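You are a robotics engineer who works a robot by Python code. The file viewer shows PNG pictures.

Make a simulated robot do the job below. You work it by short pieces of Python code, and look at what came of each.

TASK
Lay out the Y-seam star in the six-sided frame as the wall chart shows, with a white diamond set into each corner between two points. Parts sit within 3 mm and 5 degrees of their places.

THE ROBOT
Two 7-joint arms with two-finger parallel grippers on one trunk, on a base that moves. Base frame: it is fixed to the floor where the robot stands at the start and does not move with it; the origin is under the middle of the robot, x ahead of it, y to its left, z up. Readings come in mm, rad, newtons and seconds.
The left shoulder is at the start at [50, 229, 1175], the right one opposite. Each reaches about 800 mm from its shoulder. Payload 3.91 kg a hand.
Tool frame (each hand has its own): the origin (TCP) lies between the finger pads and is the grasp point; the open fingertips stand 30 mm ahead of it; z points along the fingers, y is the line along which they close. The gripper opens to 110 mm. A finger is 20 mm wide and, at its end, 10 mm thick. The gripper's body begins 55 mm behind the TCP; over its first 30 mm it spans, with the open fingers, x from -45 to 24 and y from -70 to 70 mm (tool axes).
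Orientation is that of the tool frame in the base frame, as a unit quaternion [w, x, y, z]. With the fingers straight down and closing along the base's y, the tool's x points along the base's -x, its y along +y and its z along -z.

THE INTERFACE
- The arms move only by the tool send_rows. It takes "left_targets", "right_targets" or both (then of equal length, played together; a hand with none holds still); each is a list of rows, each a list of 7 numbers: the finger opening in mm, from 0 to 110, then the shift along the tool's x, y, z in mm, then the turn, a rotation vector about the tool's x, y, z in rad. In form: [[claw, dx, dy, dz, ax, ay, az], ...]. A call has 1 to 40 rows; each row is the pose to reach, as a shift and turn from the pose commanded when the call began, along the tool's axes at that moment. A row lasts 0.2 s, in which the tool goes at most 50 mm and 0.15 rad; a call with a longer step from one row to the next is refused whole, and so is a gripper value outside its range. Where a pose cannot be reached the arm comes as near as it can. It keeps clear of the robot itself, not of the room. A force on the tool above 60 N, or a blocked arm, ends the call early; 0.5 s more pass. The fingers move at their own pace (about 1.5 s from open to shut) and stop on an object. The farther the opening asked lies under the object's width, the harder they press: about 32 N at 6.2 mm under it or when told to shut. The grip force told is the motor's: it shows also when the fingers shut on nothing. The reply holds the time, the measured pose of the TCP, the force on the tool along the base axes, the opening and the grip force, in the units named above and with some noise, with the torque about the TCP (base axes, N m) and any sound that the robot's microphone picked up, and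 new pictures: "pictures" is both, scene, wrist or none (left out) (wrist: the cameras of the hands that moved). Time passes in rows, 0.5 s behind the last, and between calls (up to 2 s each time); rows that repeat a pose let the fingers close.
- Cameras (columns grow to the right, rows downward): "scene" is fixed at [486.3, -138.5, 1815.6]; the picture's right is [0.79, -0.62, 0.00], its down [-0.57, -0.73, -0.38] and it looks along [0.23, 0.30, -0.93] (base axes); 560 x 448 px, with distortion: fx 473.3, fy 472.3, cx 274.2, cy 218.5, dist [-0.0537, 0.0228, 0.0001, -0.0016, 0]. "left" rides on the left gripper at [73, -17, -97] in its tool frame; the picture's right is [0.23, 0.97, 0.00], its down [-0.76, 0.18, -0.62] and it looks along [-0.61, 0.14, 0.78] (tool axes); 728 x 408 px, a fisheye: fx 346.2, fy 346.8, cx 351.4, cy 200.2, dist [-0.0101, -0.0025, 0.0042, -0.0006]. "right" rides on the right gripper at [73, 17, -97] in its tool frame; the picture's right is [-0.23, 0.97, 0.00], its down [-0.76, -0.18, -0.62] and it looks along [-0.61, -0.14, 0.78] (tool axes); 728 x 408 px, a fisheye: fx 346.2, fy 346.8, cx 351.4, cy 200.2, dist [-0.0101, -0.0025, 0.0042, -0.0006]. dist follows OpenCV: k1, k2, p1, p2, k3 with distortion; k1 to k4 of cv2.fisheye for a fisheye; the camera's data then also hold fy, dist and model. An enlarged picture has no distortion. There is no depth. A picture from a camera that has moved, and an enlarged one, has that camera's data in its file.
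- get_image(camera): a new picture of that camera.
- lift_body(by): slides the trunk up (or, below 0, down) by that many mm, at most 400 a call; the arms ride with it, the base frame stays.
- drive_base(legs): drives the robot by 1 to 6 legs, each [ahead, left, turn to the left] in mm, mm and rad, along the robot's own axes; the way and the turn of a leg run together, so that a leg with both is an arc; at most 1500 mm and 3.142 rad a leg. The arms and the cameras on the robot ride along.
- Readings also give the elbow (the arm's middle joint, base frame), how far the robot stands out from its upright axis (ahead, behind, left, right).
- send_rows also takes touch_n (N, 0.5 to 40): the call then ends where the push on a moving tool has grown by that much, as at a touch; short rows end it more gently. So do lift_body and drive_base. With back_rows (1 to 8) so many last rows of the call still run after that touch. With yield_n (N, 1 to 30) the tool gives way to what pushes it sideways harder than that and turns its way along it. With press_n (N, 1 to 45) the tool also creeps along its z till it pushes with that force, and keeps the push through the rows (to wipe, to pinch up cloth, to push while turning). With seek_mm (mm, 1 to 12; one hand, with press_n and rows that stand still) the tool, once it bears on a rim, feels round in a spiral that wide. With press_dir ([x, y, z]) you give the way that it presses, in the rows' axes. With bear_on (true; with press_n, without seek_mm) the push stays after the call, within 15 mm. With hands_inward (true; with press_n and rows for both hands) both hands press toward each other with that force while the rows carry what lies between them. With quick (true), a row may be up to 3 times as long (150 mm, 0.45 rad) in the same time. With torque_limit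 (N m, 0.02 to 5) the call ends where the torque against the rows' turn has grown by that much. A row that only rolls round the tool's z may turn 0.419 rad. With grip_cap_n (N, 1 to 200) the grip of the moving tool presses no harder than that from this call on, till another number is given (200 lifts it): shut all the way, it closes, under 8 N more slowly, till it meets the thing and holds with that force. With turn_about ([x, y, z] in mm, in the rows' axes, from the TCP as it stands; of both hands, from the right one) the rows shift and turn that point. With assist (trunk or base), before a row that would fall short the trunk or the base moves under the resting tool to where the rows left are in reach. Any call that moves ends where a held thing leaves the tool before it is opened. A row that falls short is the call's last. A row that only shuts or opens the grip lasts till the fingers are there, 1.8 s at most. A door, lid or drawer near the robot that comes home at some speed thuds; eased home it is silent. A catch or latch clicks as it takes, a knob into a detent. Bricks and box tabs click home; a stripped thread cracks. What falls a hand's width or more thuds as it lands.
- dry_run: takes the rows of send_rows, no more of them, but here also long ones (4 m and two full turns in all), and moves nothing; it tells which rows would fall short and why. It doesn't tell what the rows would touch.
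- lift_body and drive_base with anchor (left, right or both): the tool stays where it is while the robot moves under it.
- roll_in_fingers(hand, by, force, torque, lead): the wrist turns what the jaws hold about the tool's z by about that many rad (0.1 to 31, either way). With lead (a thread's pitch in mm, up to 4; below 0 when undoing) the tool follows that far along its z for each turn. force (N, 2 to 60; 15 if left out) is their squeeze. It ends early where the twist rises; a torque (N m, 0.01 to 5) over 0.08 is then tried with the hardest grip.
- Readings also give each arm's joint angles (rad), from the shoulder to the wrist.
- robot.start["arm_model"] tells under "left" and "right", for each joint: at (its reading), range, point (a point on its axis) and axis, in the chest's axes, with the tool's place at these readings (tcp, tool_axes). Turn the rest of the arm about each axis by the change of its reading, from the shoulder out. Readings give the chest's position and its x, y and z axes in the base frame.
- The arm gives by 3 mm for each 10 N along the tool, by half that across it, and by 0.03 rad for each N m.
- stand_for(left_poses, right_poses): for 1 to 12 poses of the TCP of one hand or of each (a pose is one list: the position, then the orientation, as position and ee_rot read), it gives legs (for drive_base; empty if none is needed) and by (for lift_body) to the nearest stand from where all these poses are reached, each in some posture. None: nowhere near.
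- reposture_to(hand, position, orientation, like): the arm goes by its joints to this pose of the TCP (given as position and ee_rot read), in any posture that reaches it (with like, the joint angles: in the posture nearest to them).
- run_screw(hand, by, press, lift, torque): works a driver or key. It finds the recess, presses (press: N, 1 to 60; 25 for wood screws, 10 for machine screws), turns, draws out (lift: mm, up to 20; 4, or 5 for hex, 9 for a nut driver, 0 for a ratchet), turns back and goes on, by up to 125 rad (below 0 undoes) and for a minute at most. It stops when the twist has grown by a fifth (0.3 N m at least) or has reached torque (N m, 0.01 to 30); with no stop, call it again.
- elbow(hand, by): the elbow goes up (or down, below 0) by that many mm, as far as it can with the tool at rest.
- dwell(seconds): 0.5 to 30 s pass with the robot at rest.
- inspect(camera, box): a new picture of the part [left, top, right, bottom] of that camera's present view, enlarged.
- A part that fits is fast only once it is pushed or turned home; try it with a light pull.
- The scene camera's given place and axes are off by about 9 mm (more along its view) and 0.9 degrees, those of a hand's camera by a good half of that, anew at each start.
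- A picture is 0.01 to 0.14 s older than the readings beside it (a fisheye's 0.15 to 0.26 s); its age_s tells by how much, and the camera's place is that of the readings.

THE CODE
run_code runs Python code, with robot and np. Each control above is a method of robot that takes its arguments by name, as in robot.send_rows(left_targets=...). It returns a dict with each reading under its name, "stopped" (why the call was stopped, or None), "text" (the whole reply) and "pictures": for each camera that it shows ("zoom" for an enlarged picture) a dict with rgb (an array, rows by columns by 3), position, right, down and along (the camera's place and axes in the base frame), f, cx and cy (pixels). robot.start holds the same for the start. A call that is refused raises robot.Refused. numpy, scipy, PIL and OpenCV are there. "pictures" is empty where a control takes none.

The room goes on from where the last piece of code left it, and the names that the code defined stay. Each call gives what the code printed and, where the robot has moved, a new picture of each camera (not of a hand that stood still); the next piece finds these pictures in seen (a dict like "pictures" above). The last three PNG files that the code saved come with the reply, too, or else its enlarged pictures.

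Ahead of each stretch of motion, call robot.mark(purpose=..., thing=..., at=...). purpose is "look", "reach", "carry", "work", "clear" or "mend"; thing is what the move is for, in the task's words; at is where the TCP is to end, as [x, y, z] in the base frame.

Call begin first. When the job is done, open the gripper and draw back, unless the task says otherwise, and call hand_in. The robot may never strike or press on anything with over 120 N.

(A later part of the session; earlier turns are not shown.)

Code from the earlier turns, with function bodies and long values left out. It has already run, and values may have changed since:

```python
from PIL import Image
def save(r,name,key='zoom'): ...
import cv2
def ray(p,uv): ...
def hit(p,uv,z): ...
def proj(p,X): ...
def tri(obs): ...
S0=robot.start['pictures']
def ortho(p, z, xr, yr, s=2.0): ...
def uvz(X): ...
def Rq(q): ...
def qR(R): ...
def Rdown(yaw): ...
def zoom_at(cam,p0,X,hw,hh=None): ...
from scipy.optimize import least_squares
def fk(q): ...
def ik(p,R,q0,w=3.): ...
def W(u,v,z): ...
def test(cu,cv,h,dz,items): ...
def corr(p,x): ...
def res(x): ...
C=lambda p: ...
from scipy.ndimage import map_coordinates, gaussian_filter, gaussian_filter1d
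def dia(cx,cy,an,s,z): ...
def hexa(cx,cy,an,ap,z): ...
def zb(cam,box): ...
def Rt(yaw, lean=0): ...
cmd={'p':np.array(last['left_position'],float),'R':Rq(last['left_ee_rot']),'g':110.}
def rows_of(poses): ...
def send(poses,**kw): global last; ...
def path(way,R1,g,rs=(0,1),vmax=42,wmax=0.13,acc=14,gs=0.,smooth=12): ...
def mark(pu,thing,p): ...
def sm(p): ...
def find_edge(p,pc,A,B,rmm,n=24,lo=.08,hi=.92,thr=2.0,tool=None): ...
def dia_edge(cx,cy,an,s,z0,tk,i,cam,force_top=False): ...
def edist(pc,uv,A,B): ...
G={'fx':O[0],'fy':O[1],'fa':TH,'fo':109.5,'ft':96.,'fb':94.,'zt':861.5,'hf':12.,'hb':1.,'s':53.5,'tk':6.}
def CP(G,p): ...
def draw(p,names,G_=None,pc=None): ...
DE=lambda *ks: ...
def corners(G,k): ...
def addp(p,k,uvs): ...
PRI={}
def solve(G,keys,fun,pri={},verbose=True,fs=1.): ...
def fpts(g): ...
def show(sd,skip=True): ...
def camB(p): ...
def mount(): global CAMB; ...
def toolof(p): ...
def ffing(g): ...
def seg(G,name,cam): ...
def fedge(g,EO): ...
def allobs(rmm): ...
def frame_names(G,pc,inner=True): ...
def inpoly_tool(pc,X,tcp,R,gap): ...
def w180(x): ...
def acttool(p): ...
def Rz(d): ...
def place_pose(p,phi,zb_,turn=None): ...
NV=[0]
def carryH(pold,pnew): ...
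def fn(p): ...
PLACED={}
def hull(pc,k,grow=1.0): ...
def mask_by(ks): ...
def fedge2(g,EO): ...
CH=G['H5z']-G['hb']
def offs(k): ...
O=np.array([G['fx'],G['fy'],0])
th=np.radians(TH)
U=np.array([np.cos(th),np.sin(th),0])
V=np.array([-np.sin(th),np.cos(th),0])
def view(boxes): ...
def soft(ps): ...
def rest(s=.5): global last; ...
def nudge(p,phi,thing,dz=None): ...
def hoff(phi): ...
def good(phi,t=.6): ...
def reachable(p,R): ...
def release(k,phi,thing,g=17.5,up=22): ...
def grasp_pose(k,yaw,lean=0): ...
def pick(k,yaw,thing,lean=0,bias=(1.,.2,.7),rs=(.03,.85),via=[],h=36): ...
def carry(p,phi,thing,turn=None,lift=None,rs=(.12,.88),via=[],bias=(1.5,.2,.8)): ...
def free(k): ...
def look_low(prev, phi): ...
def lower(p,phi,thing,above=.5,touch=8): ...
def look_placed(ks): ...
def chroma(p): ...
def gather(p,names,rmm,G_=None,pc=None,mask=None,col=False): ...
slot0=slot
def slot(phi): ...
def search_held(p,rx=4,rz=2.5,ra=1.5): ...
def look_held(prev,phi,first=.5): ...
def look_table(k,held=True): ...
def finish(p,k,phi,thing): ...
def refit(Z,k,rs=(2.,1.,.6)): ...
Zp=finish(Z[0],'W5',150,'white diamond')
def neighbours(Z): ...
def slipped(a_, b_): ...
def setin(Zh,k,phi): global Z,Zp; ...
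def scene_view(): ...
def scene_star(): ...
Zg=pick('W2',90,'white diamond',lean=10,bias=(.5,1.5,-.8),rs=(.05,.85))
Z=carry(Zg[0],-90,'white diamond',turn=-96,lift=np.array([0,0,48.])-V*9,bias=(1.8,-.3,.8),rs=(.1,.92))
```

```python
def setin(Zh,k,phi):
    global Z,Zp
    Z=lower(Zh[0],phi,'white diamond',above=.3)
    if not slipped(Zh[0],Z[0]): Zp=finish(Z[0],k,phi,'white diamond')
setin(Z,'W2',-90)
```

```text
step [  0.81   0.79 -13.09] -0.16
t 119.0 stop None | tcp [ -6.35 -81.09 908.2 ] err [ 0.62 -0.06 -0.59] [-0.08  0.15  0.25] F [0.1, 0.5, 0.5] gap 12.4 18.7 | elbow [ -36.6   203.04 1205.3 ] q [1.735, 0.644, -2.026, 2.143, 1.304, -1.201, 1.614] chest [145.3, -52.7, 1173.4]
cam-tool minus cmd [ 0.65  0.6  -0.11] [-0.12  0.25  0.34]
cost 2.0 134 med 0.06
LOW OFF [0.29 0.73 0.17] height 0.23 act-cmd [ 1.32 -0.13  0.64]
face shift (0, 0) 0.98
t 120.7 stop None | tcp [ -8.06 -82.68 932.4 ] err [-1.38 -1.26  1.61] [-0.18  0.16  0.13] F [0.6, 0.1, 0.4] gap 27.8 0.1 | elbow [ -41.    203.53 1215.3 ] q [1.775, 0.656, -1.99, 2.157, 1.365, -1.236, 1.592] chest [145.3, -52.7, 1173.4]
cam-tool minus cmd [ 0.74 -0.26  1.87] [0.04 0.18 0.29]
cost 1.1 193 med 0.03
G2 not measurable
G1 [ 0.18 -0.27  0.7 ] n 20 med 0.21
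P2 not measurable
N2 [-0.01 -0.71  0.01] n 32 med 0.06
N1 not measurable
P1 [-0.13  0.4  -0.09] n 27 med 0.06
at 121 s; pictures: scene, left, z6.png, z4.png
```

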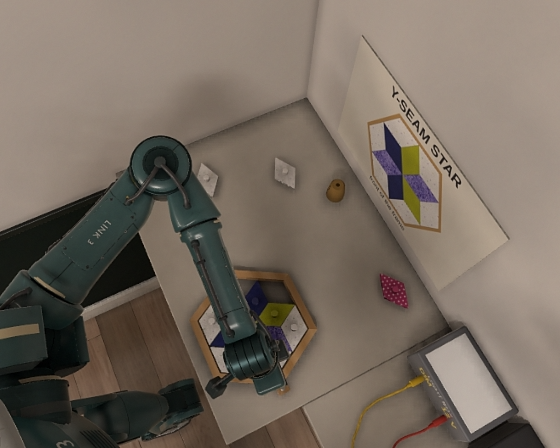

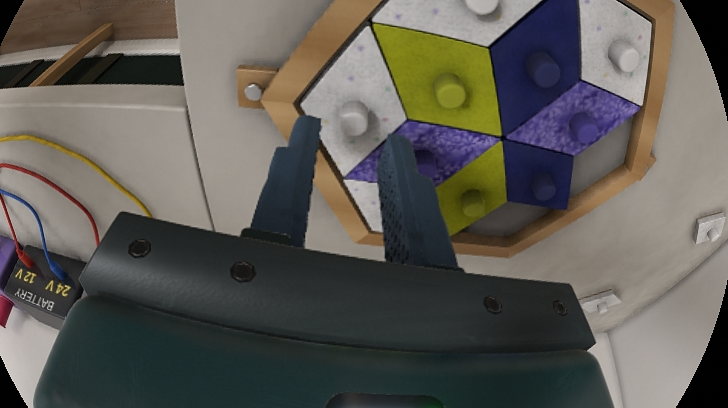

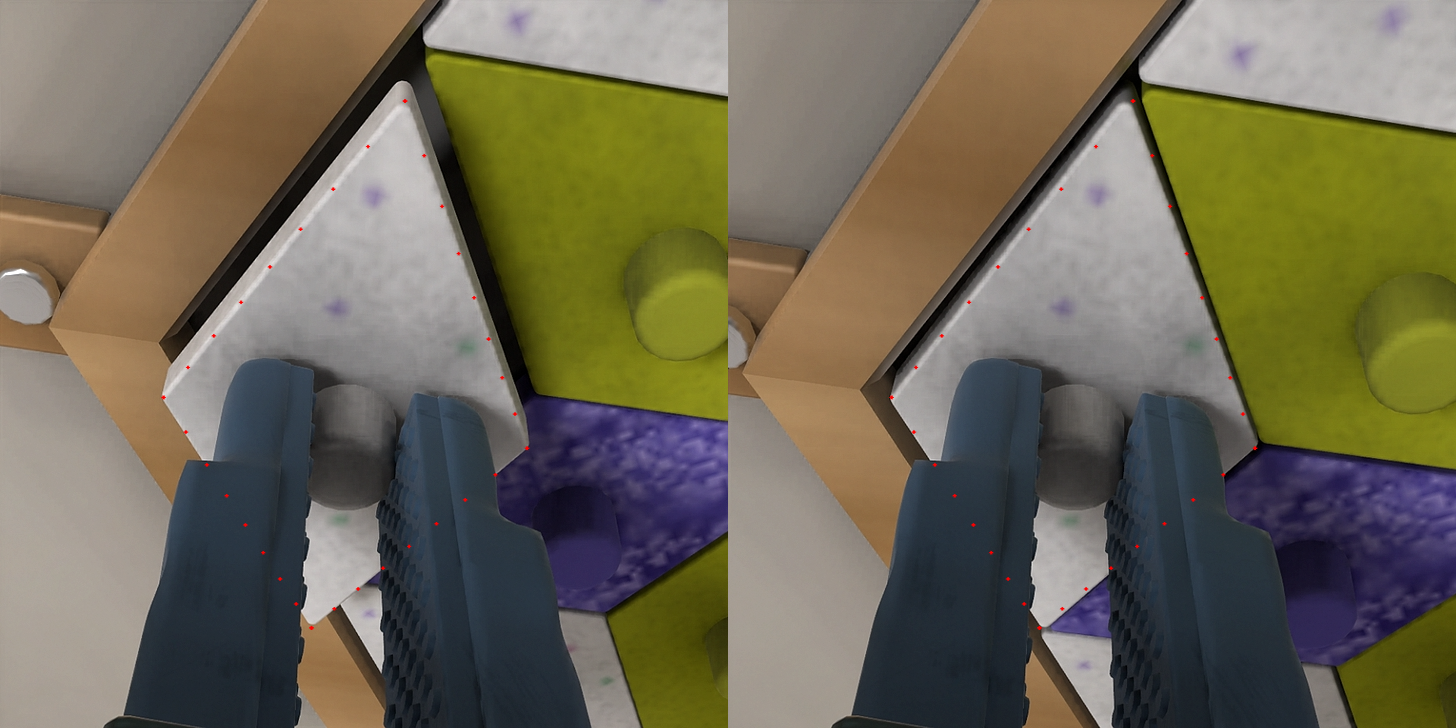

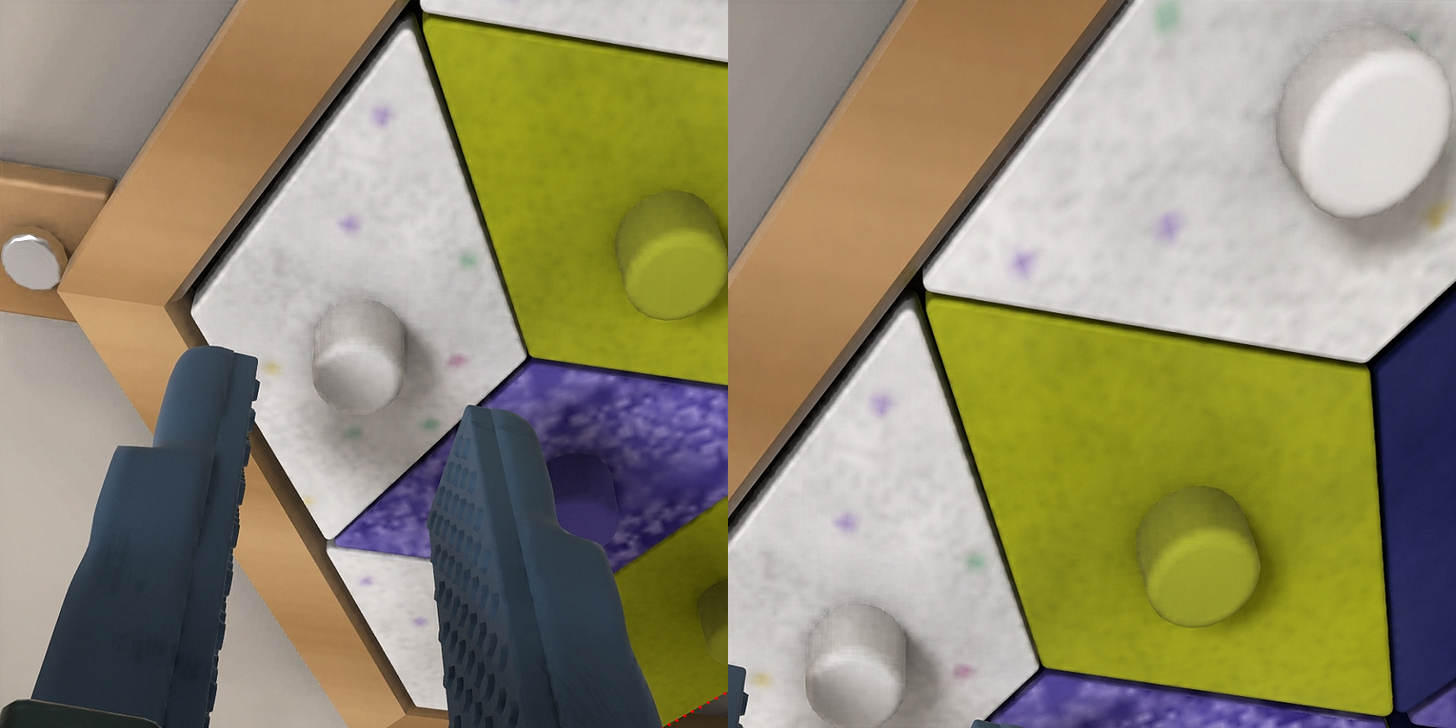

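```python
Zg=pick('W1',68,'white diamond',bias=(1.,.5,0),rs=(.05,.85))
Zs=scene_star()
Z=carry(Zg[0],90,'white diamond',turn=-83,bias=(1.,0,.4),rs=(.12,.92))
```

```text
18 every row is in reach
t 125.8 stop None | tcp [ 45.14 347.33 901.8 ] err [0.22 1.01 0.25] [-0.01  0.26 -0.03] F [-0.5, 0.0, 1.1] gap 12.4 17.4 | elbow [-242.87  371.77 1169.1 ] q [1.756, 1.541, -2.016, 1.543, 1.587, -1.318, 1.342] chest [144.9, -54.9, 1171.2]
cam-tool minus cmd [ 1.22  1.7  -0.48] [-0.15  0.35  0.05]
search (np.float64(8.976197660611902), array([-0.35,  0.95, -1.5 ]), np.float64(-0.2999999999999998))
cost 2.5 68 med 0.09
top centre in tool [ 0.21  0.43 34.19]
cost 10.1 317 med 0.12
G1 [0.74 0.35 0.16] n 41 med 0.07
N2 [ 0.55 -0.31  0.01] n 92 med 0.06
P1 [ 0.3   0.88 -0.17] n 41 med 0.09
18 turn -82.8 every row is in reach
t 129.5 stop None | tcp [ -1.07  78.92 921.8 ] err [-1.55 -2.52 -0.23] [0.05 0.22 0.34] F [0.2, 0.6, 0.0] gap 12.4 17.6 | elbow [-142.95  334.16 1183.2 ] q [1.719, 1.201, -1.955, 2.147, 1.487, -1.339, 0.848] chest [144.9, -54.9, 1171.1]
cam-tool minus cmd [ 0.57 -2.68  0.79] [-0.06  0.4   0.25]
search (np.float64(12.53500736476726), array([-0.97, -0.16,  1.01]), np.float64(2.220446049250313e-16))
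cost 1.2 268 med 0.03
view [ 0.55 -0.64  0.79 -0.11  1.76 -0.64] OFF [-1.4  -2.3   0.36] height 14.18 act-cmd [ 0.51 -1.94 -0.22] in tool [ 1.06 -0.18 33.09]
{0: (2, 0.01), 1: (30, 0.0), 2: (30, -0.0), 3: (4, 0.01)}
at 130 s; pictures: scene, left, z2.png, z3.png
```

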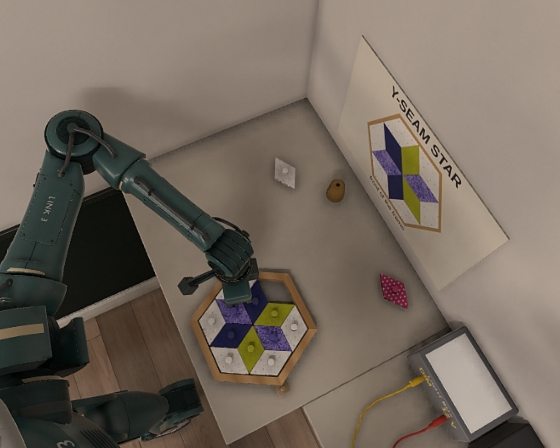

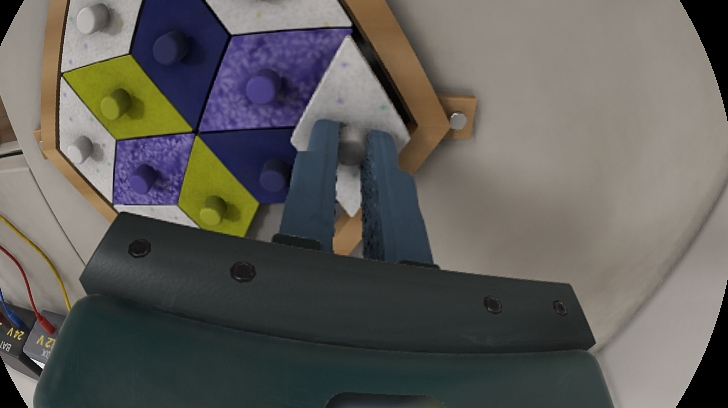

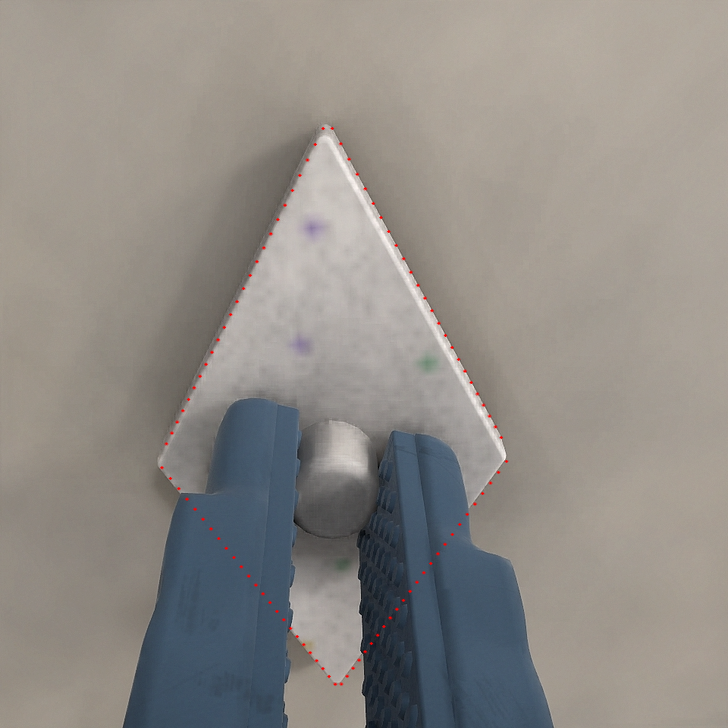

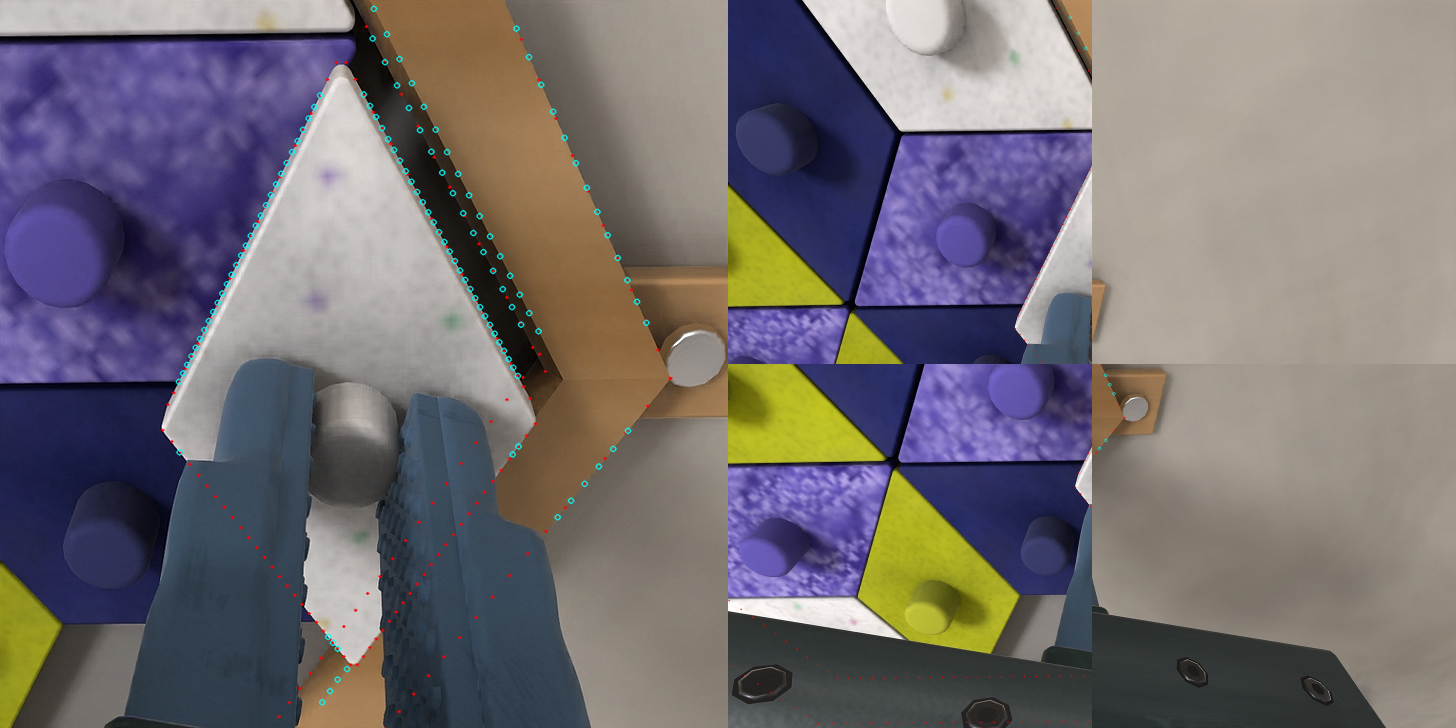

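```python
def lower(p,phi,thing,above=.5,touch=8,drift=(0,0)):
    tg,R1,da=place_pose(p,phi,G['hb']+CH+above);tg[:2]-=drift;p0=cmd['p'].copy();dz=p0[2]-tg[2];print('step',tg-p0,round(da,2))
    ps=[(np.r_[p0[:2]+l*(tg[:2]-p0[:2]),p0[2]-dz*f],R1,6) for l,f in ((1,.08),(1,.24),(1,.48),(1,.76),(1,.95),(1,1),(1,1),(1,1))]
    mark('carry',thing,tg);send(ps,touch_n=touch)
    return look_low(p,phi)
def setin(Zh,k,phi,drift=(0,0)):
    global Z,Zp
    Z=lower(Zh[0],phi,'white diamond',above=.3,drift=drift)
    if not slipped(Zh[0],Z[0]): Zp=finish(Z[0],k,phi,'white diamond')
setin(Z,'W1',90,drift=(.5,.9))
```

```text
step [  0.9    1.39 -13.88] -0.36
t 131.3 stop None | tcp [  0.45  81.39 908.2 ] err [-0.44 -1.81  0.05] [-0.12  0.5   0.12] F [-1.5, -2.8, 0.4] gap 12.4 18.3 | elbow [-149.76  333.53 1178.8 ] q [1.688, 1.201, -1.965, 2.129, 1.463, -1.307, 0.829] chest [144.8, -55.0, 1171.1]
cam-tool minus cmd [ 1.14 -0.27  0.58] [-0.1   0.4   0.18]
cost 1.1 159 med 0.04
LOW OFF [ 0.19  0.35 -0.1 ] height 1.03 act-cmd [ 1.21 -0.68  0.5 ]
face shift (0, 0) 0.99
trim [-0.13 -0.24 -0.73] 0.1
t 131.8 stop None | tcp [  0.2   82.56 906.  ] err [-0.31 -0.37 -1.42] [-0.14  0.39  0.13] F [-1.2, -2.3, 0.1] gap 12.4 17.7 | elbow [-148.35  330.25 1181.7 ] q [1.686, 1.199, -1.965, 2.131, 1.457, -1.307, 0.833] chest [144.9, -54.9, 1171.2]
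t 133.6 stop None | tcp [  2.86  83.03 929.6 ] err [ 2.39 -0.47  0.18] [-0.03  0.36  0.13] F [0.5, 1.1, -0.2] gap 28.0 0.0 | elbow [-153.55  333.54 1185.6 ] q [1.724, 1.211, -1.93, 2.145, 1.503, -1.361, 0.824] chest [144.9, -54.9, 1171.1]
cam-tool minus cmd [ 1.94 -0.96  1.26] [-0.03  0.34 -0.02]
cost 4.9 180 med 0.04
G2 not measurable
G1 [0.66 0.27 0.02] n 16 med 0.06
P2 not measurable
N2 not measurable
N1 not measurable
P1 not measurable
at 134 s; pictures: scene, left, z6.png, z4.png
```

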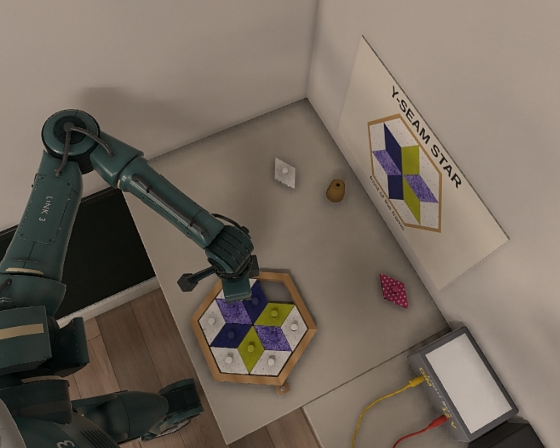

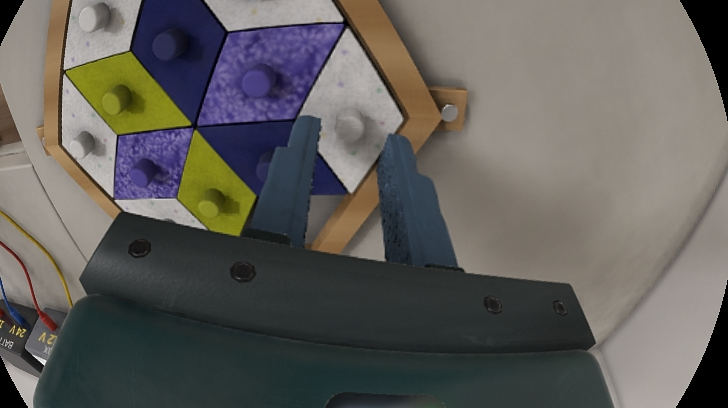

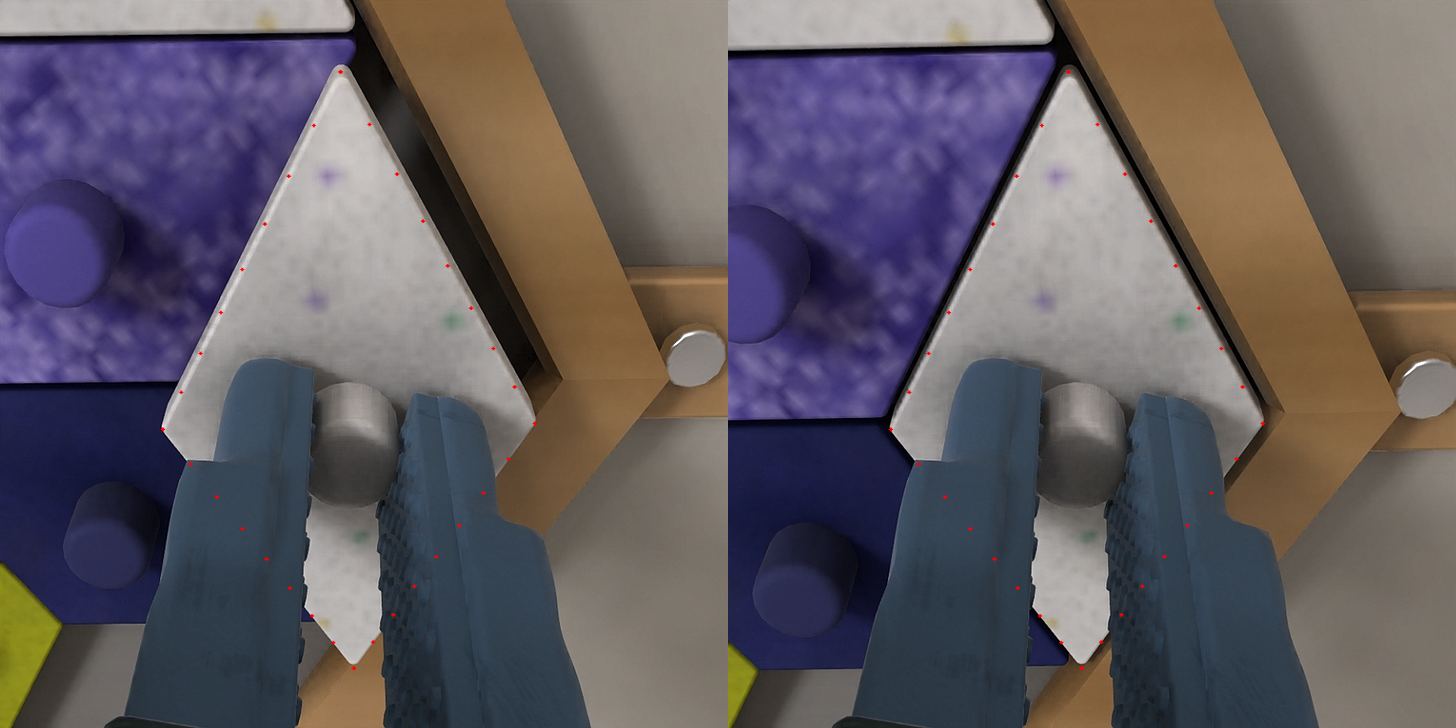

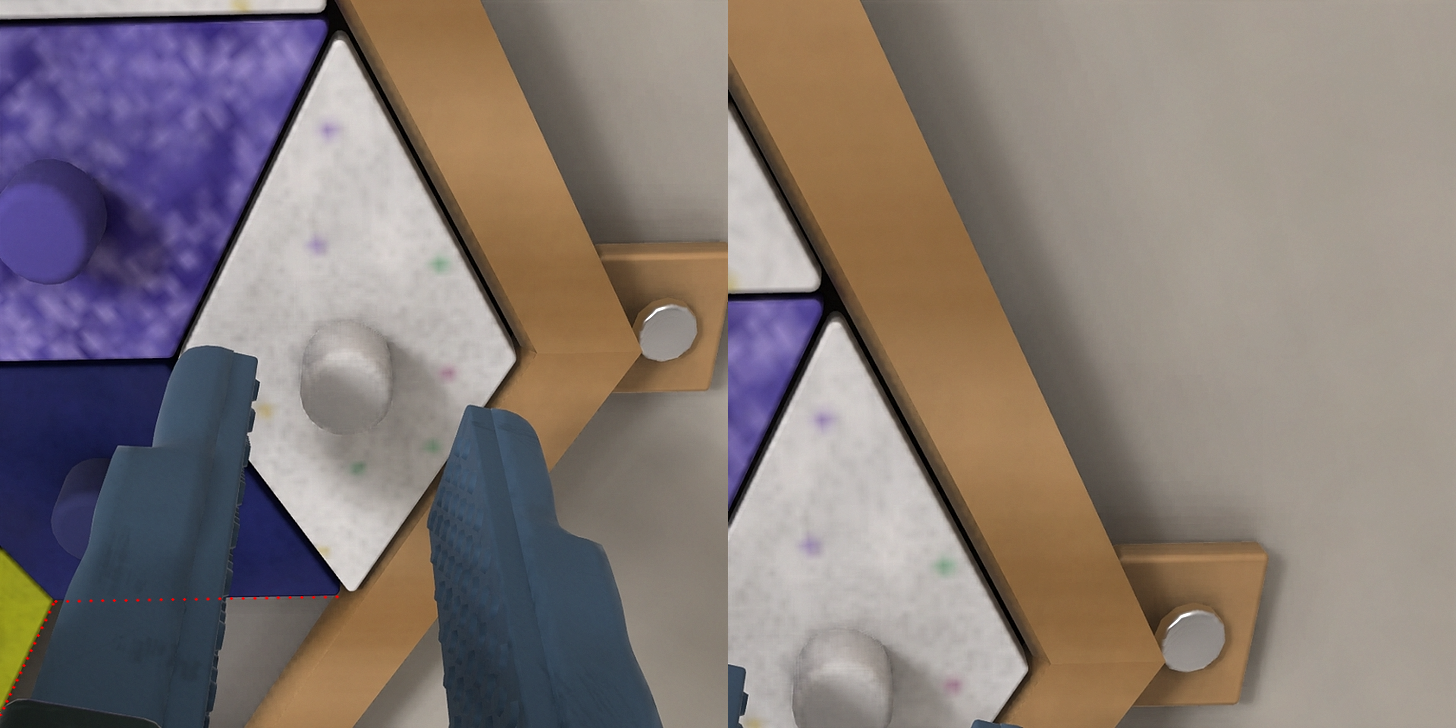

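```python
Zg=pick('W3',0,'white diamond',bias=(1.,.6,-1.),rs=(.05,.85))
Zs=scene_star()
Z=carry(Zg[0],30,'white diamond',bias=(1.6,-.1,.3))
```

```text
13 every row is in reach
t 137.5 stop None | tcp [213.15 282.4  901.9 ] err [-1.47 -1.85 -0.65] [-0.08  0.35  0.09] F [1.4, -1.1, -0.1] gap 12.3 17.7 | elbow [ -77.48  266.31 1158.4 ] q [1.553, 0.895, -1.894, 0.777, 1.808, -1.335, 0.012] chest [144.2, -53.6, 1169.2]
cam-tool minus cmd [ 0.02 -0.46 -0.77] [-0.02  0.32  0.16]
search (np.float64(10.037280044194654), array([ 0.12, -1.35, -0.5 ]), np.float64(-0.2999999999999998))
cost 0.4 86 med 0.06
top centre in tool [-1.33 -0.06 34.01]
cost 10.6 317 med 0.12
G1 [0.75 0.37 0.08] n 41 med 0.07
N2 [ 0.56 -0.31  0.03] n 42 med 0.06
15 turn 28.2 every row is in reach
t 140.6 stop None | tcp [ 69.48  39.55 921.5 ] err [ 0.16 -1.32 -0.47] [-0.15  0.21 -0.03] F [-0.4, -0.1, -0.5] gap 12.3 17.3 | elbow [ -91.63  281.4  1191.5 ] q [1.712, 0.958, -1.944, 1.869, 1.578, -1.3, 1.543] chest [145.5, -53.8, 1173.0]
cam-tool minus cmd [-0.12 -0.37  1.25] [-0.11  0.28  0.03]
search (np.float64(13.214125834857855), array([-0.2 , -0.01,  0.5 ]), np.float64(2.220446049250313e-16))
cost 1.0 294 med 0.04
view [-0.29 -0.31  1.53 -1.38  1.16 -0.83] OFF [-0.98  0.08 -0.1 ] height 13.67 act-cmd [ 0.55 -0.12 -0.04] in tool [-1.24 -0.04 33.7 ]
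{0: (30, 0.0), 1: (30, 0.0), 2: (15, -0.0), 3: (10, 0.02)}
at 141 s; pictures: scene, left, z2.png, z3.png
```

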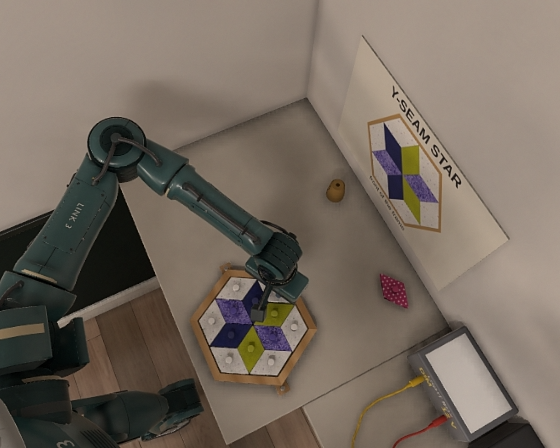

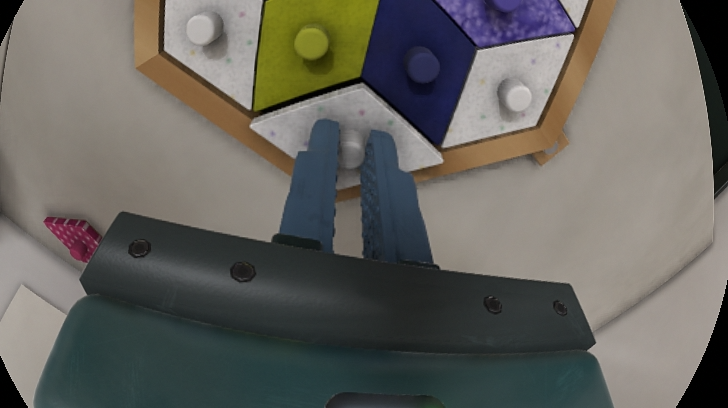

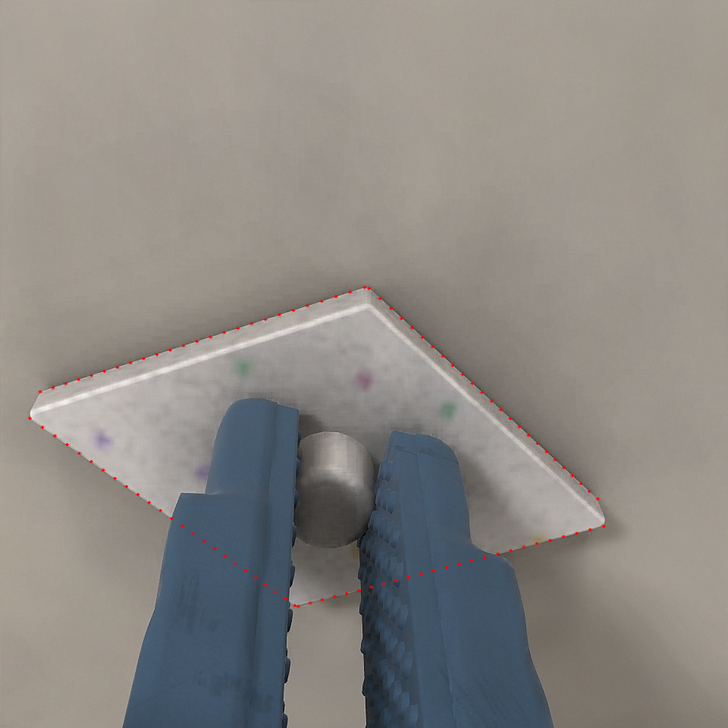

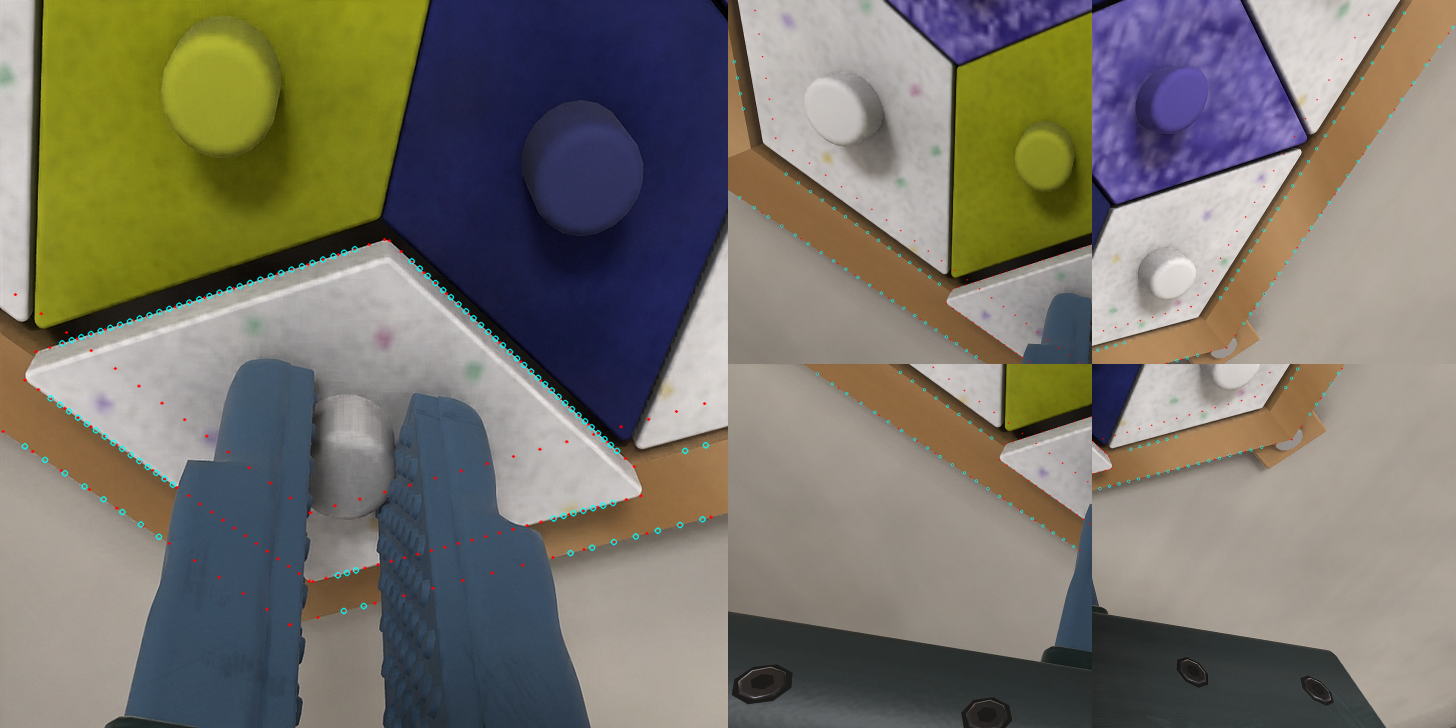

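```python
setin(Z,'W3',30,drift=(.6,0))
```

```text
step [  0.38  -0.08 -13.37] 0.1
t 142.4 stop None | tcp [ 69.4   41.37 909.6 ] err [0.08 0.55 1.  ] [-0.15  0.21 -0.13] F [0.2, -0.5, -0.7] gap 12.3 17.5 | elbow [ -89.6   279.07 1190.2 ] q [1.698, 0.948, -1.972, 1.857, 1.562, -1.264, 1.543] chest [145.4, -52.8, 1172.6]
cam-tool minus cmd [1.27 0.72 0.51] [-0.08  0.21 -0.02]
cost 0.6 228 med 0.03
LOW OFF [-0.34  0.8  -0.09] height 1.28 act-cmd [0.82 0.67 0.94]
face shift (0, 0) 0.95
trim [ 0.24 -0.56 -0.98] 0.09
t 142.9 stop None | tcp [ 70.1   39.99 908.2 ] err [ 0.25 -0.39  0.58] [-0.15  0.21 -0.23] F [0.1, 0.4, 1.5] gap 12.3 17.2 | elbow [ -86.67  280.2  1190.4 ] q [1.695, 0.946, -1.972, 1.854, 1.562, -1.262, 1.541] chest [145.5, -52.9, 1172.6]
t 144.8 stop None | tcp [ 69.    40.37 928.  ] err [-0.75  0.21 -1.62] [-0.26  0.19 -0.23] F [-0.1, -0.3, -0.3] gap 28.2 0.1 | elbow [ -92.62  280.27 1197.  ] q [1.73, 0.958, -1.948, 1.869, 1.59, -1.307, 1.539] chest [145.4, -52.8, 1172.6]
cam-tool minus cmd [0.57 0.73 0.85] [-0.11  0.23 -0.21]
cost 0.9 228 med 0.04
G2 not measurable
G1 not measurable
P2 not measurable
N2 not measurable
N1 not measurable
P1 not measurable
at 145 s; pictures: scene, left, z6.png, z4.png
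```

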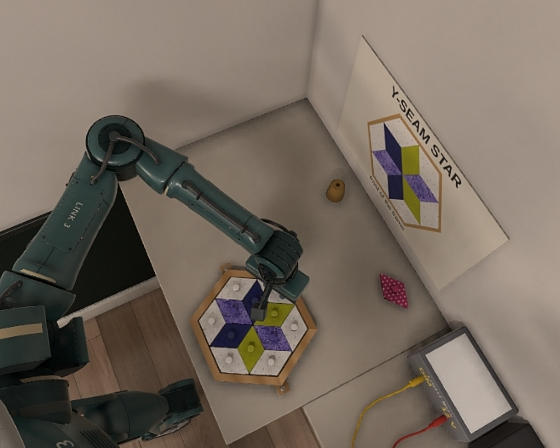

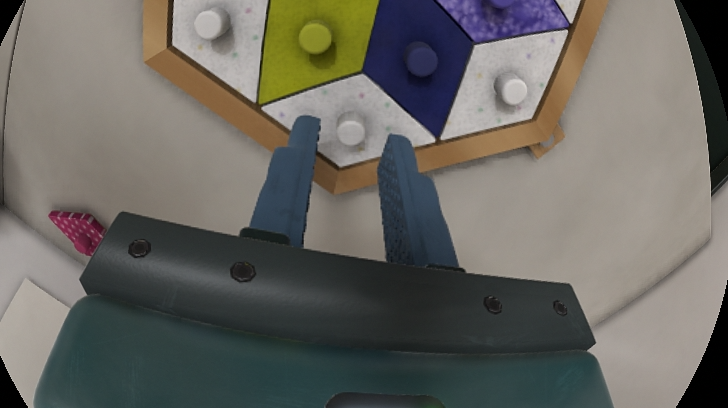

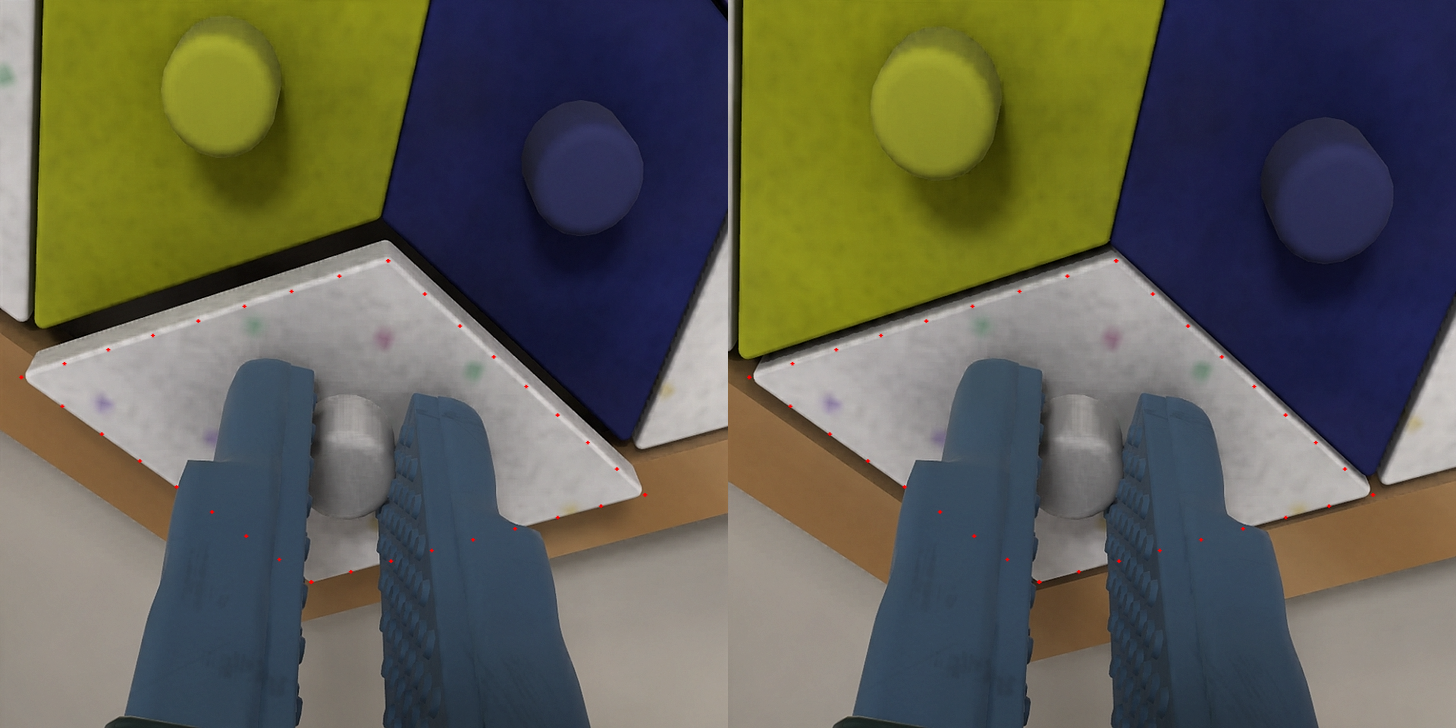

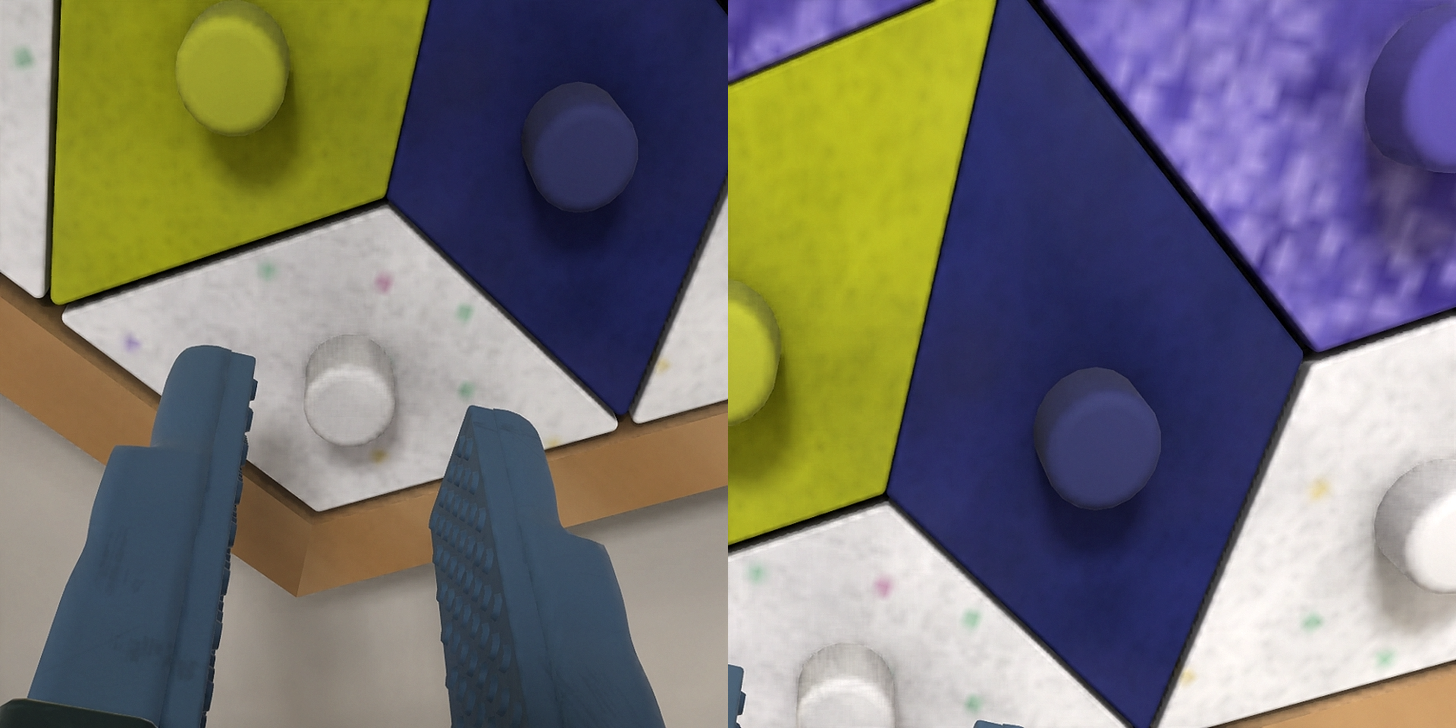

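```python
tg=W(10,160,1090)
ps=path([cmd['p']+[0,0,35],tg],Rt(10),110);print(robot.dry_run(left_targets=rows_of(ps))['text'])
mark('clear','Y-seam star',tg);send(ps)
Zs=scene_view()
def topseg(g,k,i):
    Cn=dia(g[k+'x'],g[k+'y'],g[k+'a'],g['st'],g['zt']+g['hb']+CH+g['tk']-.3);return Cn[i],Cn[(i+1)%4]
# top view in the frame's axes
s_=3.2;ax=np.arange(140,-140,-1/s_);Vv,Uu=np.meshgrid(ax,ax);X=O+Uu.reshape(-1,1)*U+Vv.reshape(-1,1)*V+[0,0,G['zt']+G['hb']+CH+G['tk']]
acc=np.zeros((*Uu.shape,3));wt=np.zeros(Uu.shape)
for p in Zs:
    uv=proj(CP(G,p),X).astype(np.float32);mx,my=uv[:,0].reshape(Uu.shape),uv[:,1].reshape(Uu.shape)
    w=np.clip(np.minimum(np.minimum(mx,558-mx),np.minimum(my,443-my)),0,None)**2;acc+=cv2.remap(p['rgb'],mx,my,cv2.INTER_CUBIC)*w[...,None];wt+=w
TOP=acc/(wt[...,None]+1e-9);px=lambda P_:(140-uvz(P_)[:,1::-1])*s_
im=np.clip(TOP*1.3,0,255).astype(np.uint8).copy()
for k,phi in sorted(PLACED.items(),key=lambda t:t[1]):
    an=np.radians(G['fa']+phi);r=47.63 if phi%60==0 else 82.5;c0=O[:2]+r*np.array([np.cos(an),np.sin(an)]);a0=slot0(phi)[1]
    Cn=dia(*c0,a0,G['s'],0);A_=[];b_=[]
    for i in range(4):
        d=Cn[(i+1)%4]-Cn[i];n=np.array([d[1],-d[0],0])/np.linalg.norm(d)
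        for t in (.25,.5,.75):
            ss=np.arange(-3,2.5,.1);Q=Cn[i]+d*(t+np.linspace(-.12,.12,25))[None,:,None]+ss[:,None,None]*n;uv=px(Q.reshape(-1,3))
            ch=1 if k[0]=='G' else 2
            pr=map_coordinates(TOP[...,ch],[uv[:,1],uv[:,0]],order=1).reshape(len(ss),-1).mean(1);g_=np.gradient(pr)/pr[:8].mean()
            js=[j for j in range(1,len(ss)-1) if g_[j]<-.015 and g_[j]<=g_[j-1] and g_[j]<=g_[j+1]]
            if js: m=(Cn[i]+d*t)[:2]-c0;A_.append([n[0],n[1],np.radians(m[0]*n[1]-m[1]*n[0]),1]);b_.append(ss[js[0]])
    x=least_squares(lambda x:np.r_[np.array(A_)@x-b_,x[3]+.3],np.zeros(4),loss='soft_l1',f_scale=.2).x
    print(k,phi,'off %.1f mm, %.1f deg'%(np.hypot(*x[:2]),x[2]),len(b_))
    cv2.drawMarker(im,tuple(int(round(v)) for v in px(np.r_[c0,0])[0]),(255,0,0),cv2.MARKER_CROSS,10)
Image.fromarray(im).save('final_top.png')
pr=robot.get_image(camera='left')['pictures']['left'];Image.fromarray(zoom_at('left',pr,O+[0,0,874],120)['rgb']).save('final_side.png')
```

```text
every row is in reach
t 146.9 stop None | tcp [  10.58  159.62 1087.3 ] err [ 0.49 -0.5  -2.7 ] [-0.   -0.11  0.42] F [-0.1, -0.5, 0.7] gap 109.5 0.1 | elbow [-203.94  358.9  1206.3 ] q [2.087, 1.381, -1.778, 2.021, 1.791, -1.798, 0.991] chest [145.3, -54.9, 1172.9]
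cost 10.2 317 med 0.12
W6 -150 off 0.9 mm, 0.5 deg 12
G2 -120 off 0.3 mm, 0.3 deg 12
W2 -90 off 0.9 mm, 0.9 deg 12
P2 -60 off 1.1 mm, 0.3 deg 12
W4 -30 off 0.3 mm, 0.2 deg 12
G1 0 off 0.2 mm, -0.2 deg 12
W3 30 off 0.6 mm, 0.1 deg 12
N2 60 off 0.7 mm, -0.1 deg 12
W1 90 off 1.0 mm, -0.1 deg 12
P1 120 off 0.4 mm, 0.3 deg 12
W5 150 off 0.3 mm, 0.3 deg 12
N1 180 off 0.3 mm, 0.1 deg 12
at 147 s; pictures: scene, left, final_top.png, final_side.png
```

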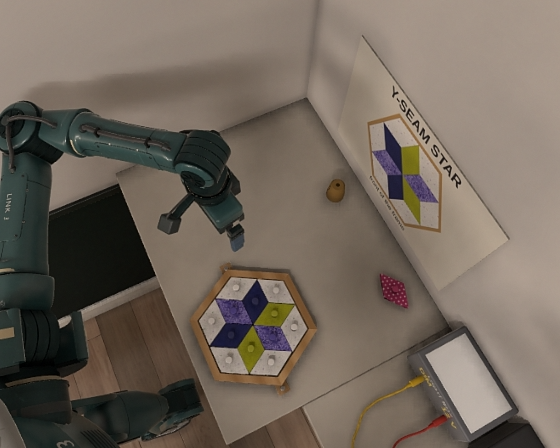

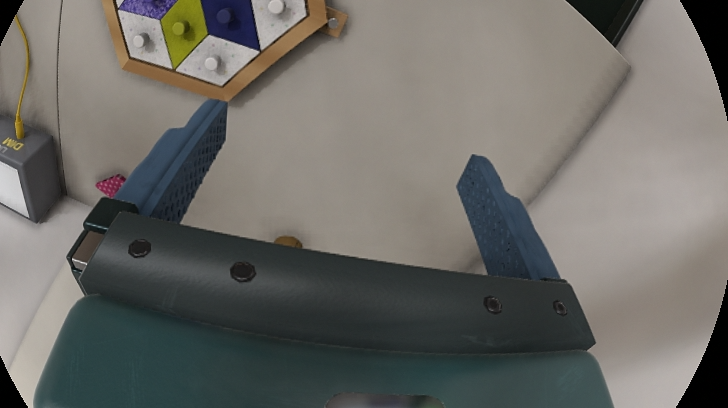

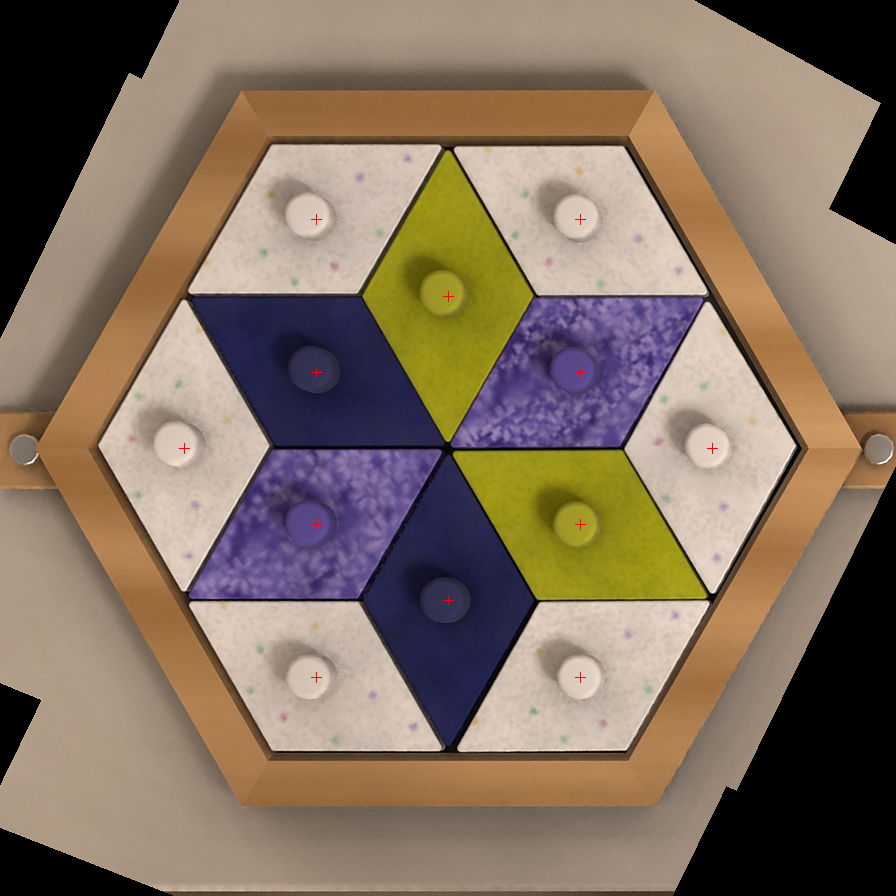

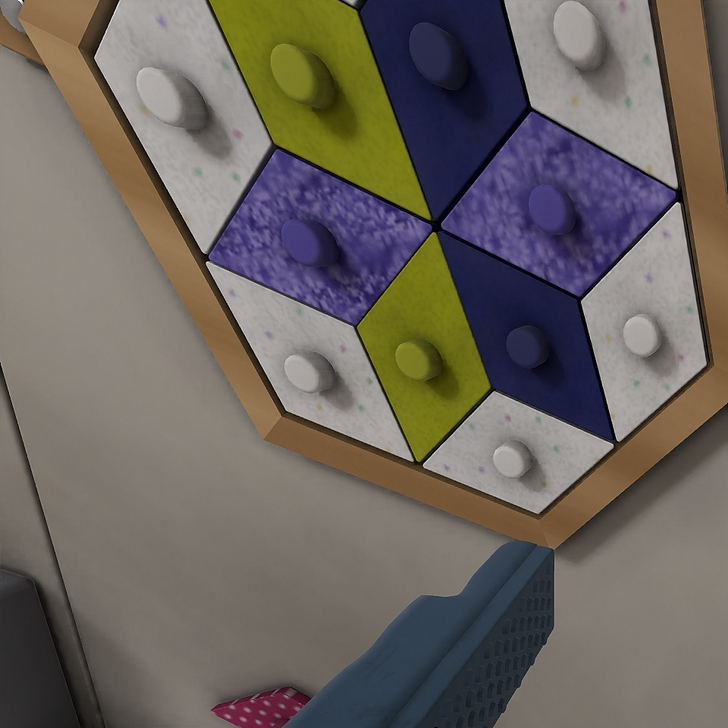

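Request:
hand_in()

```text
Handed in.
```

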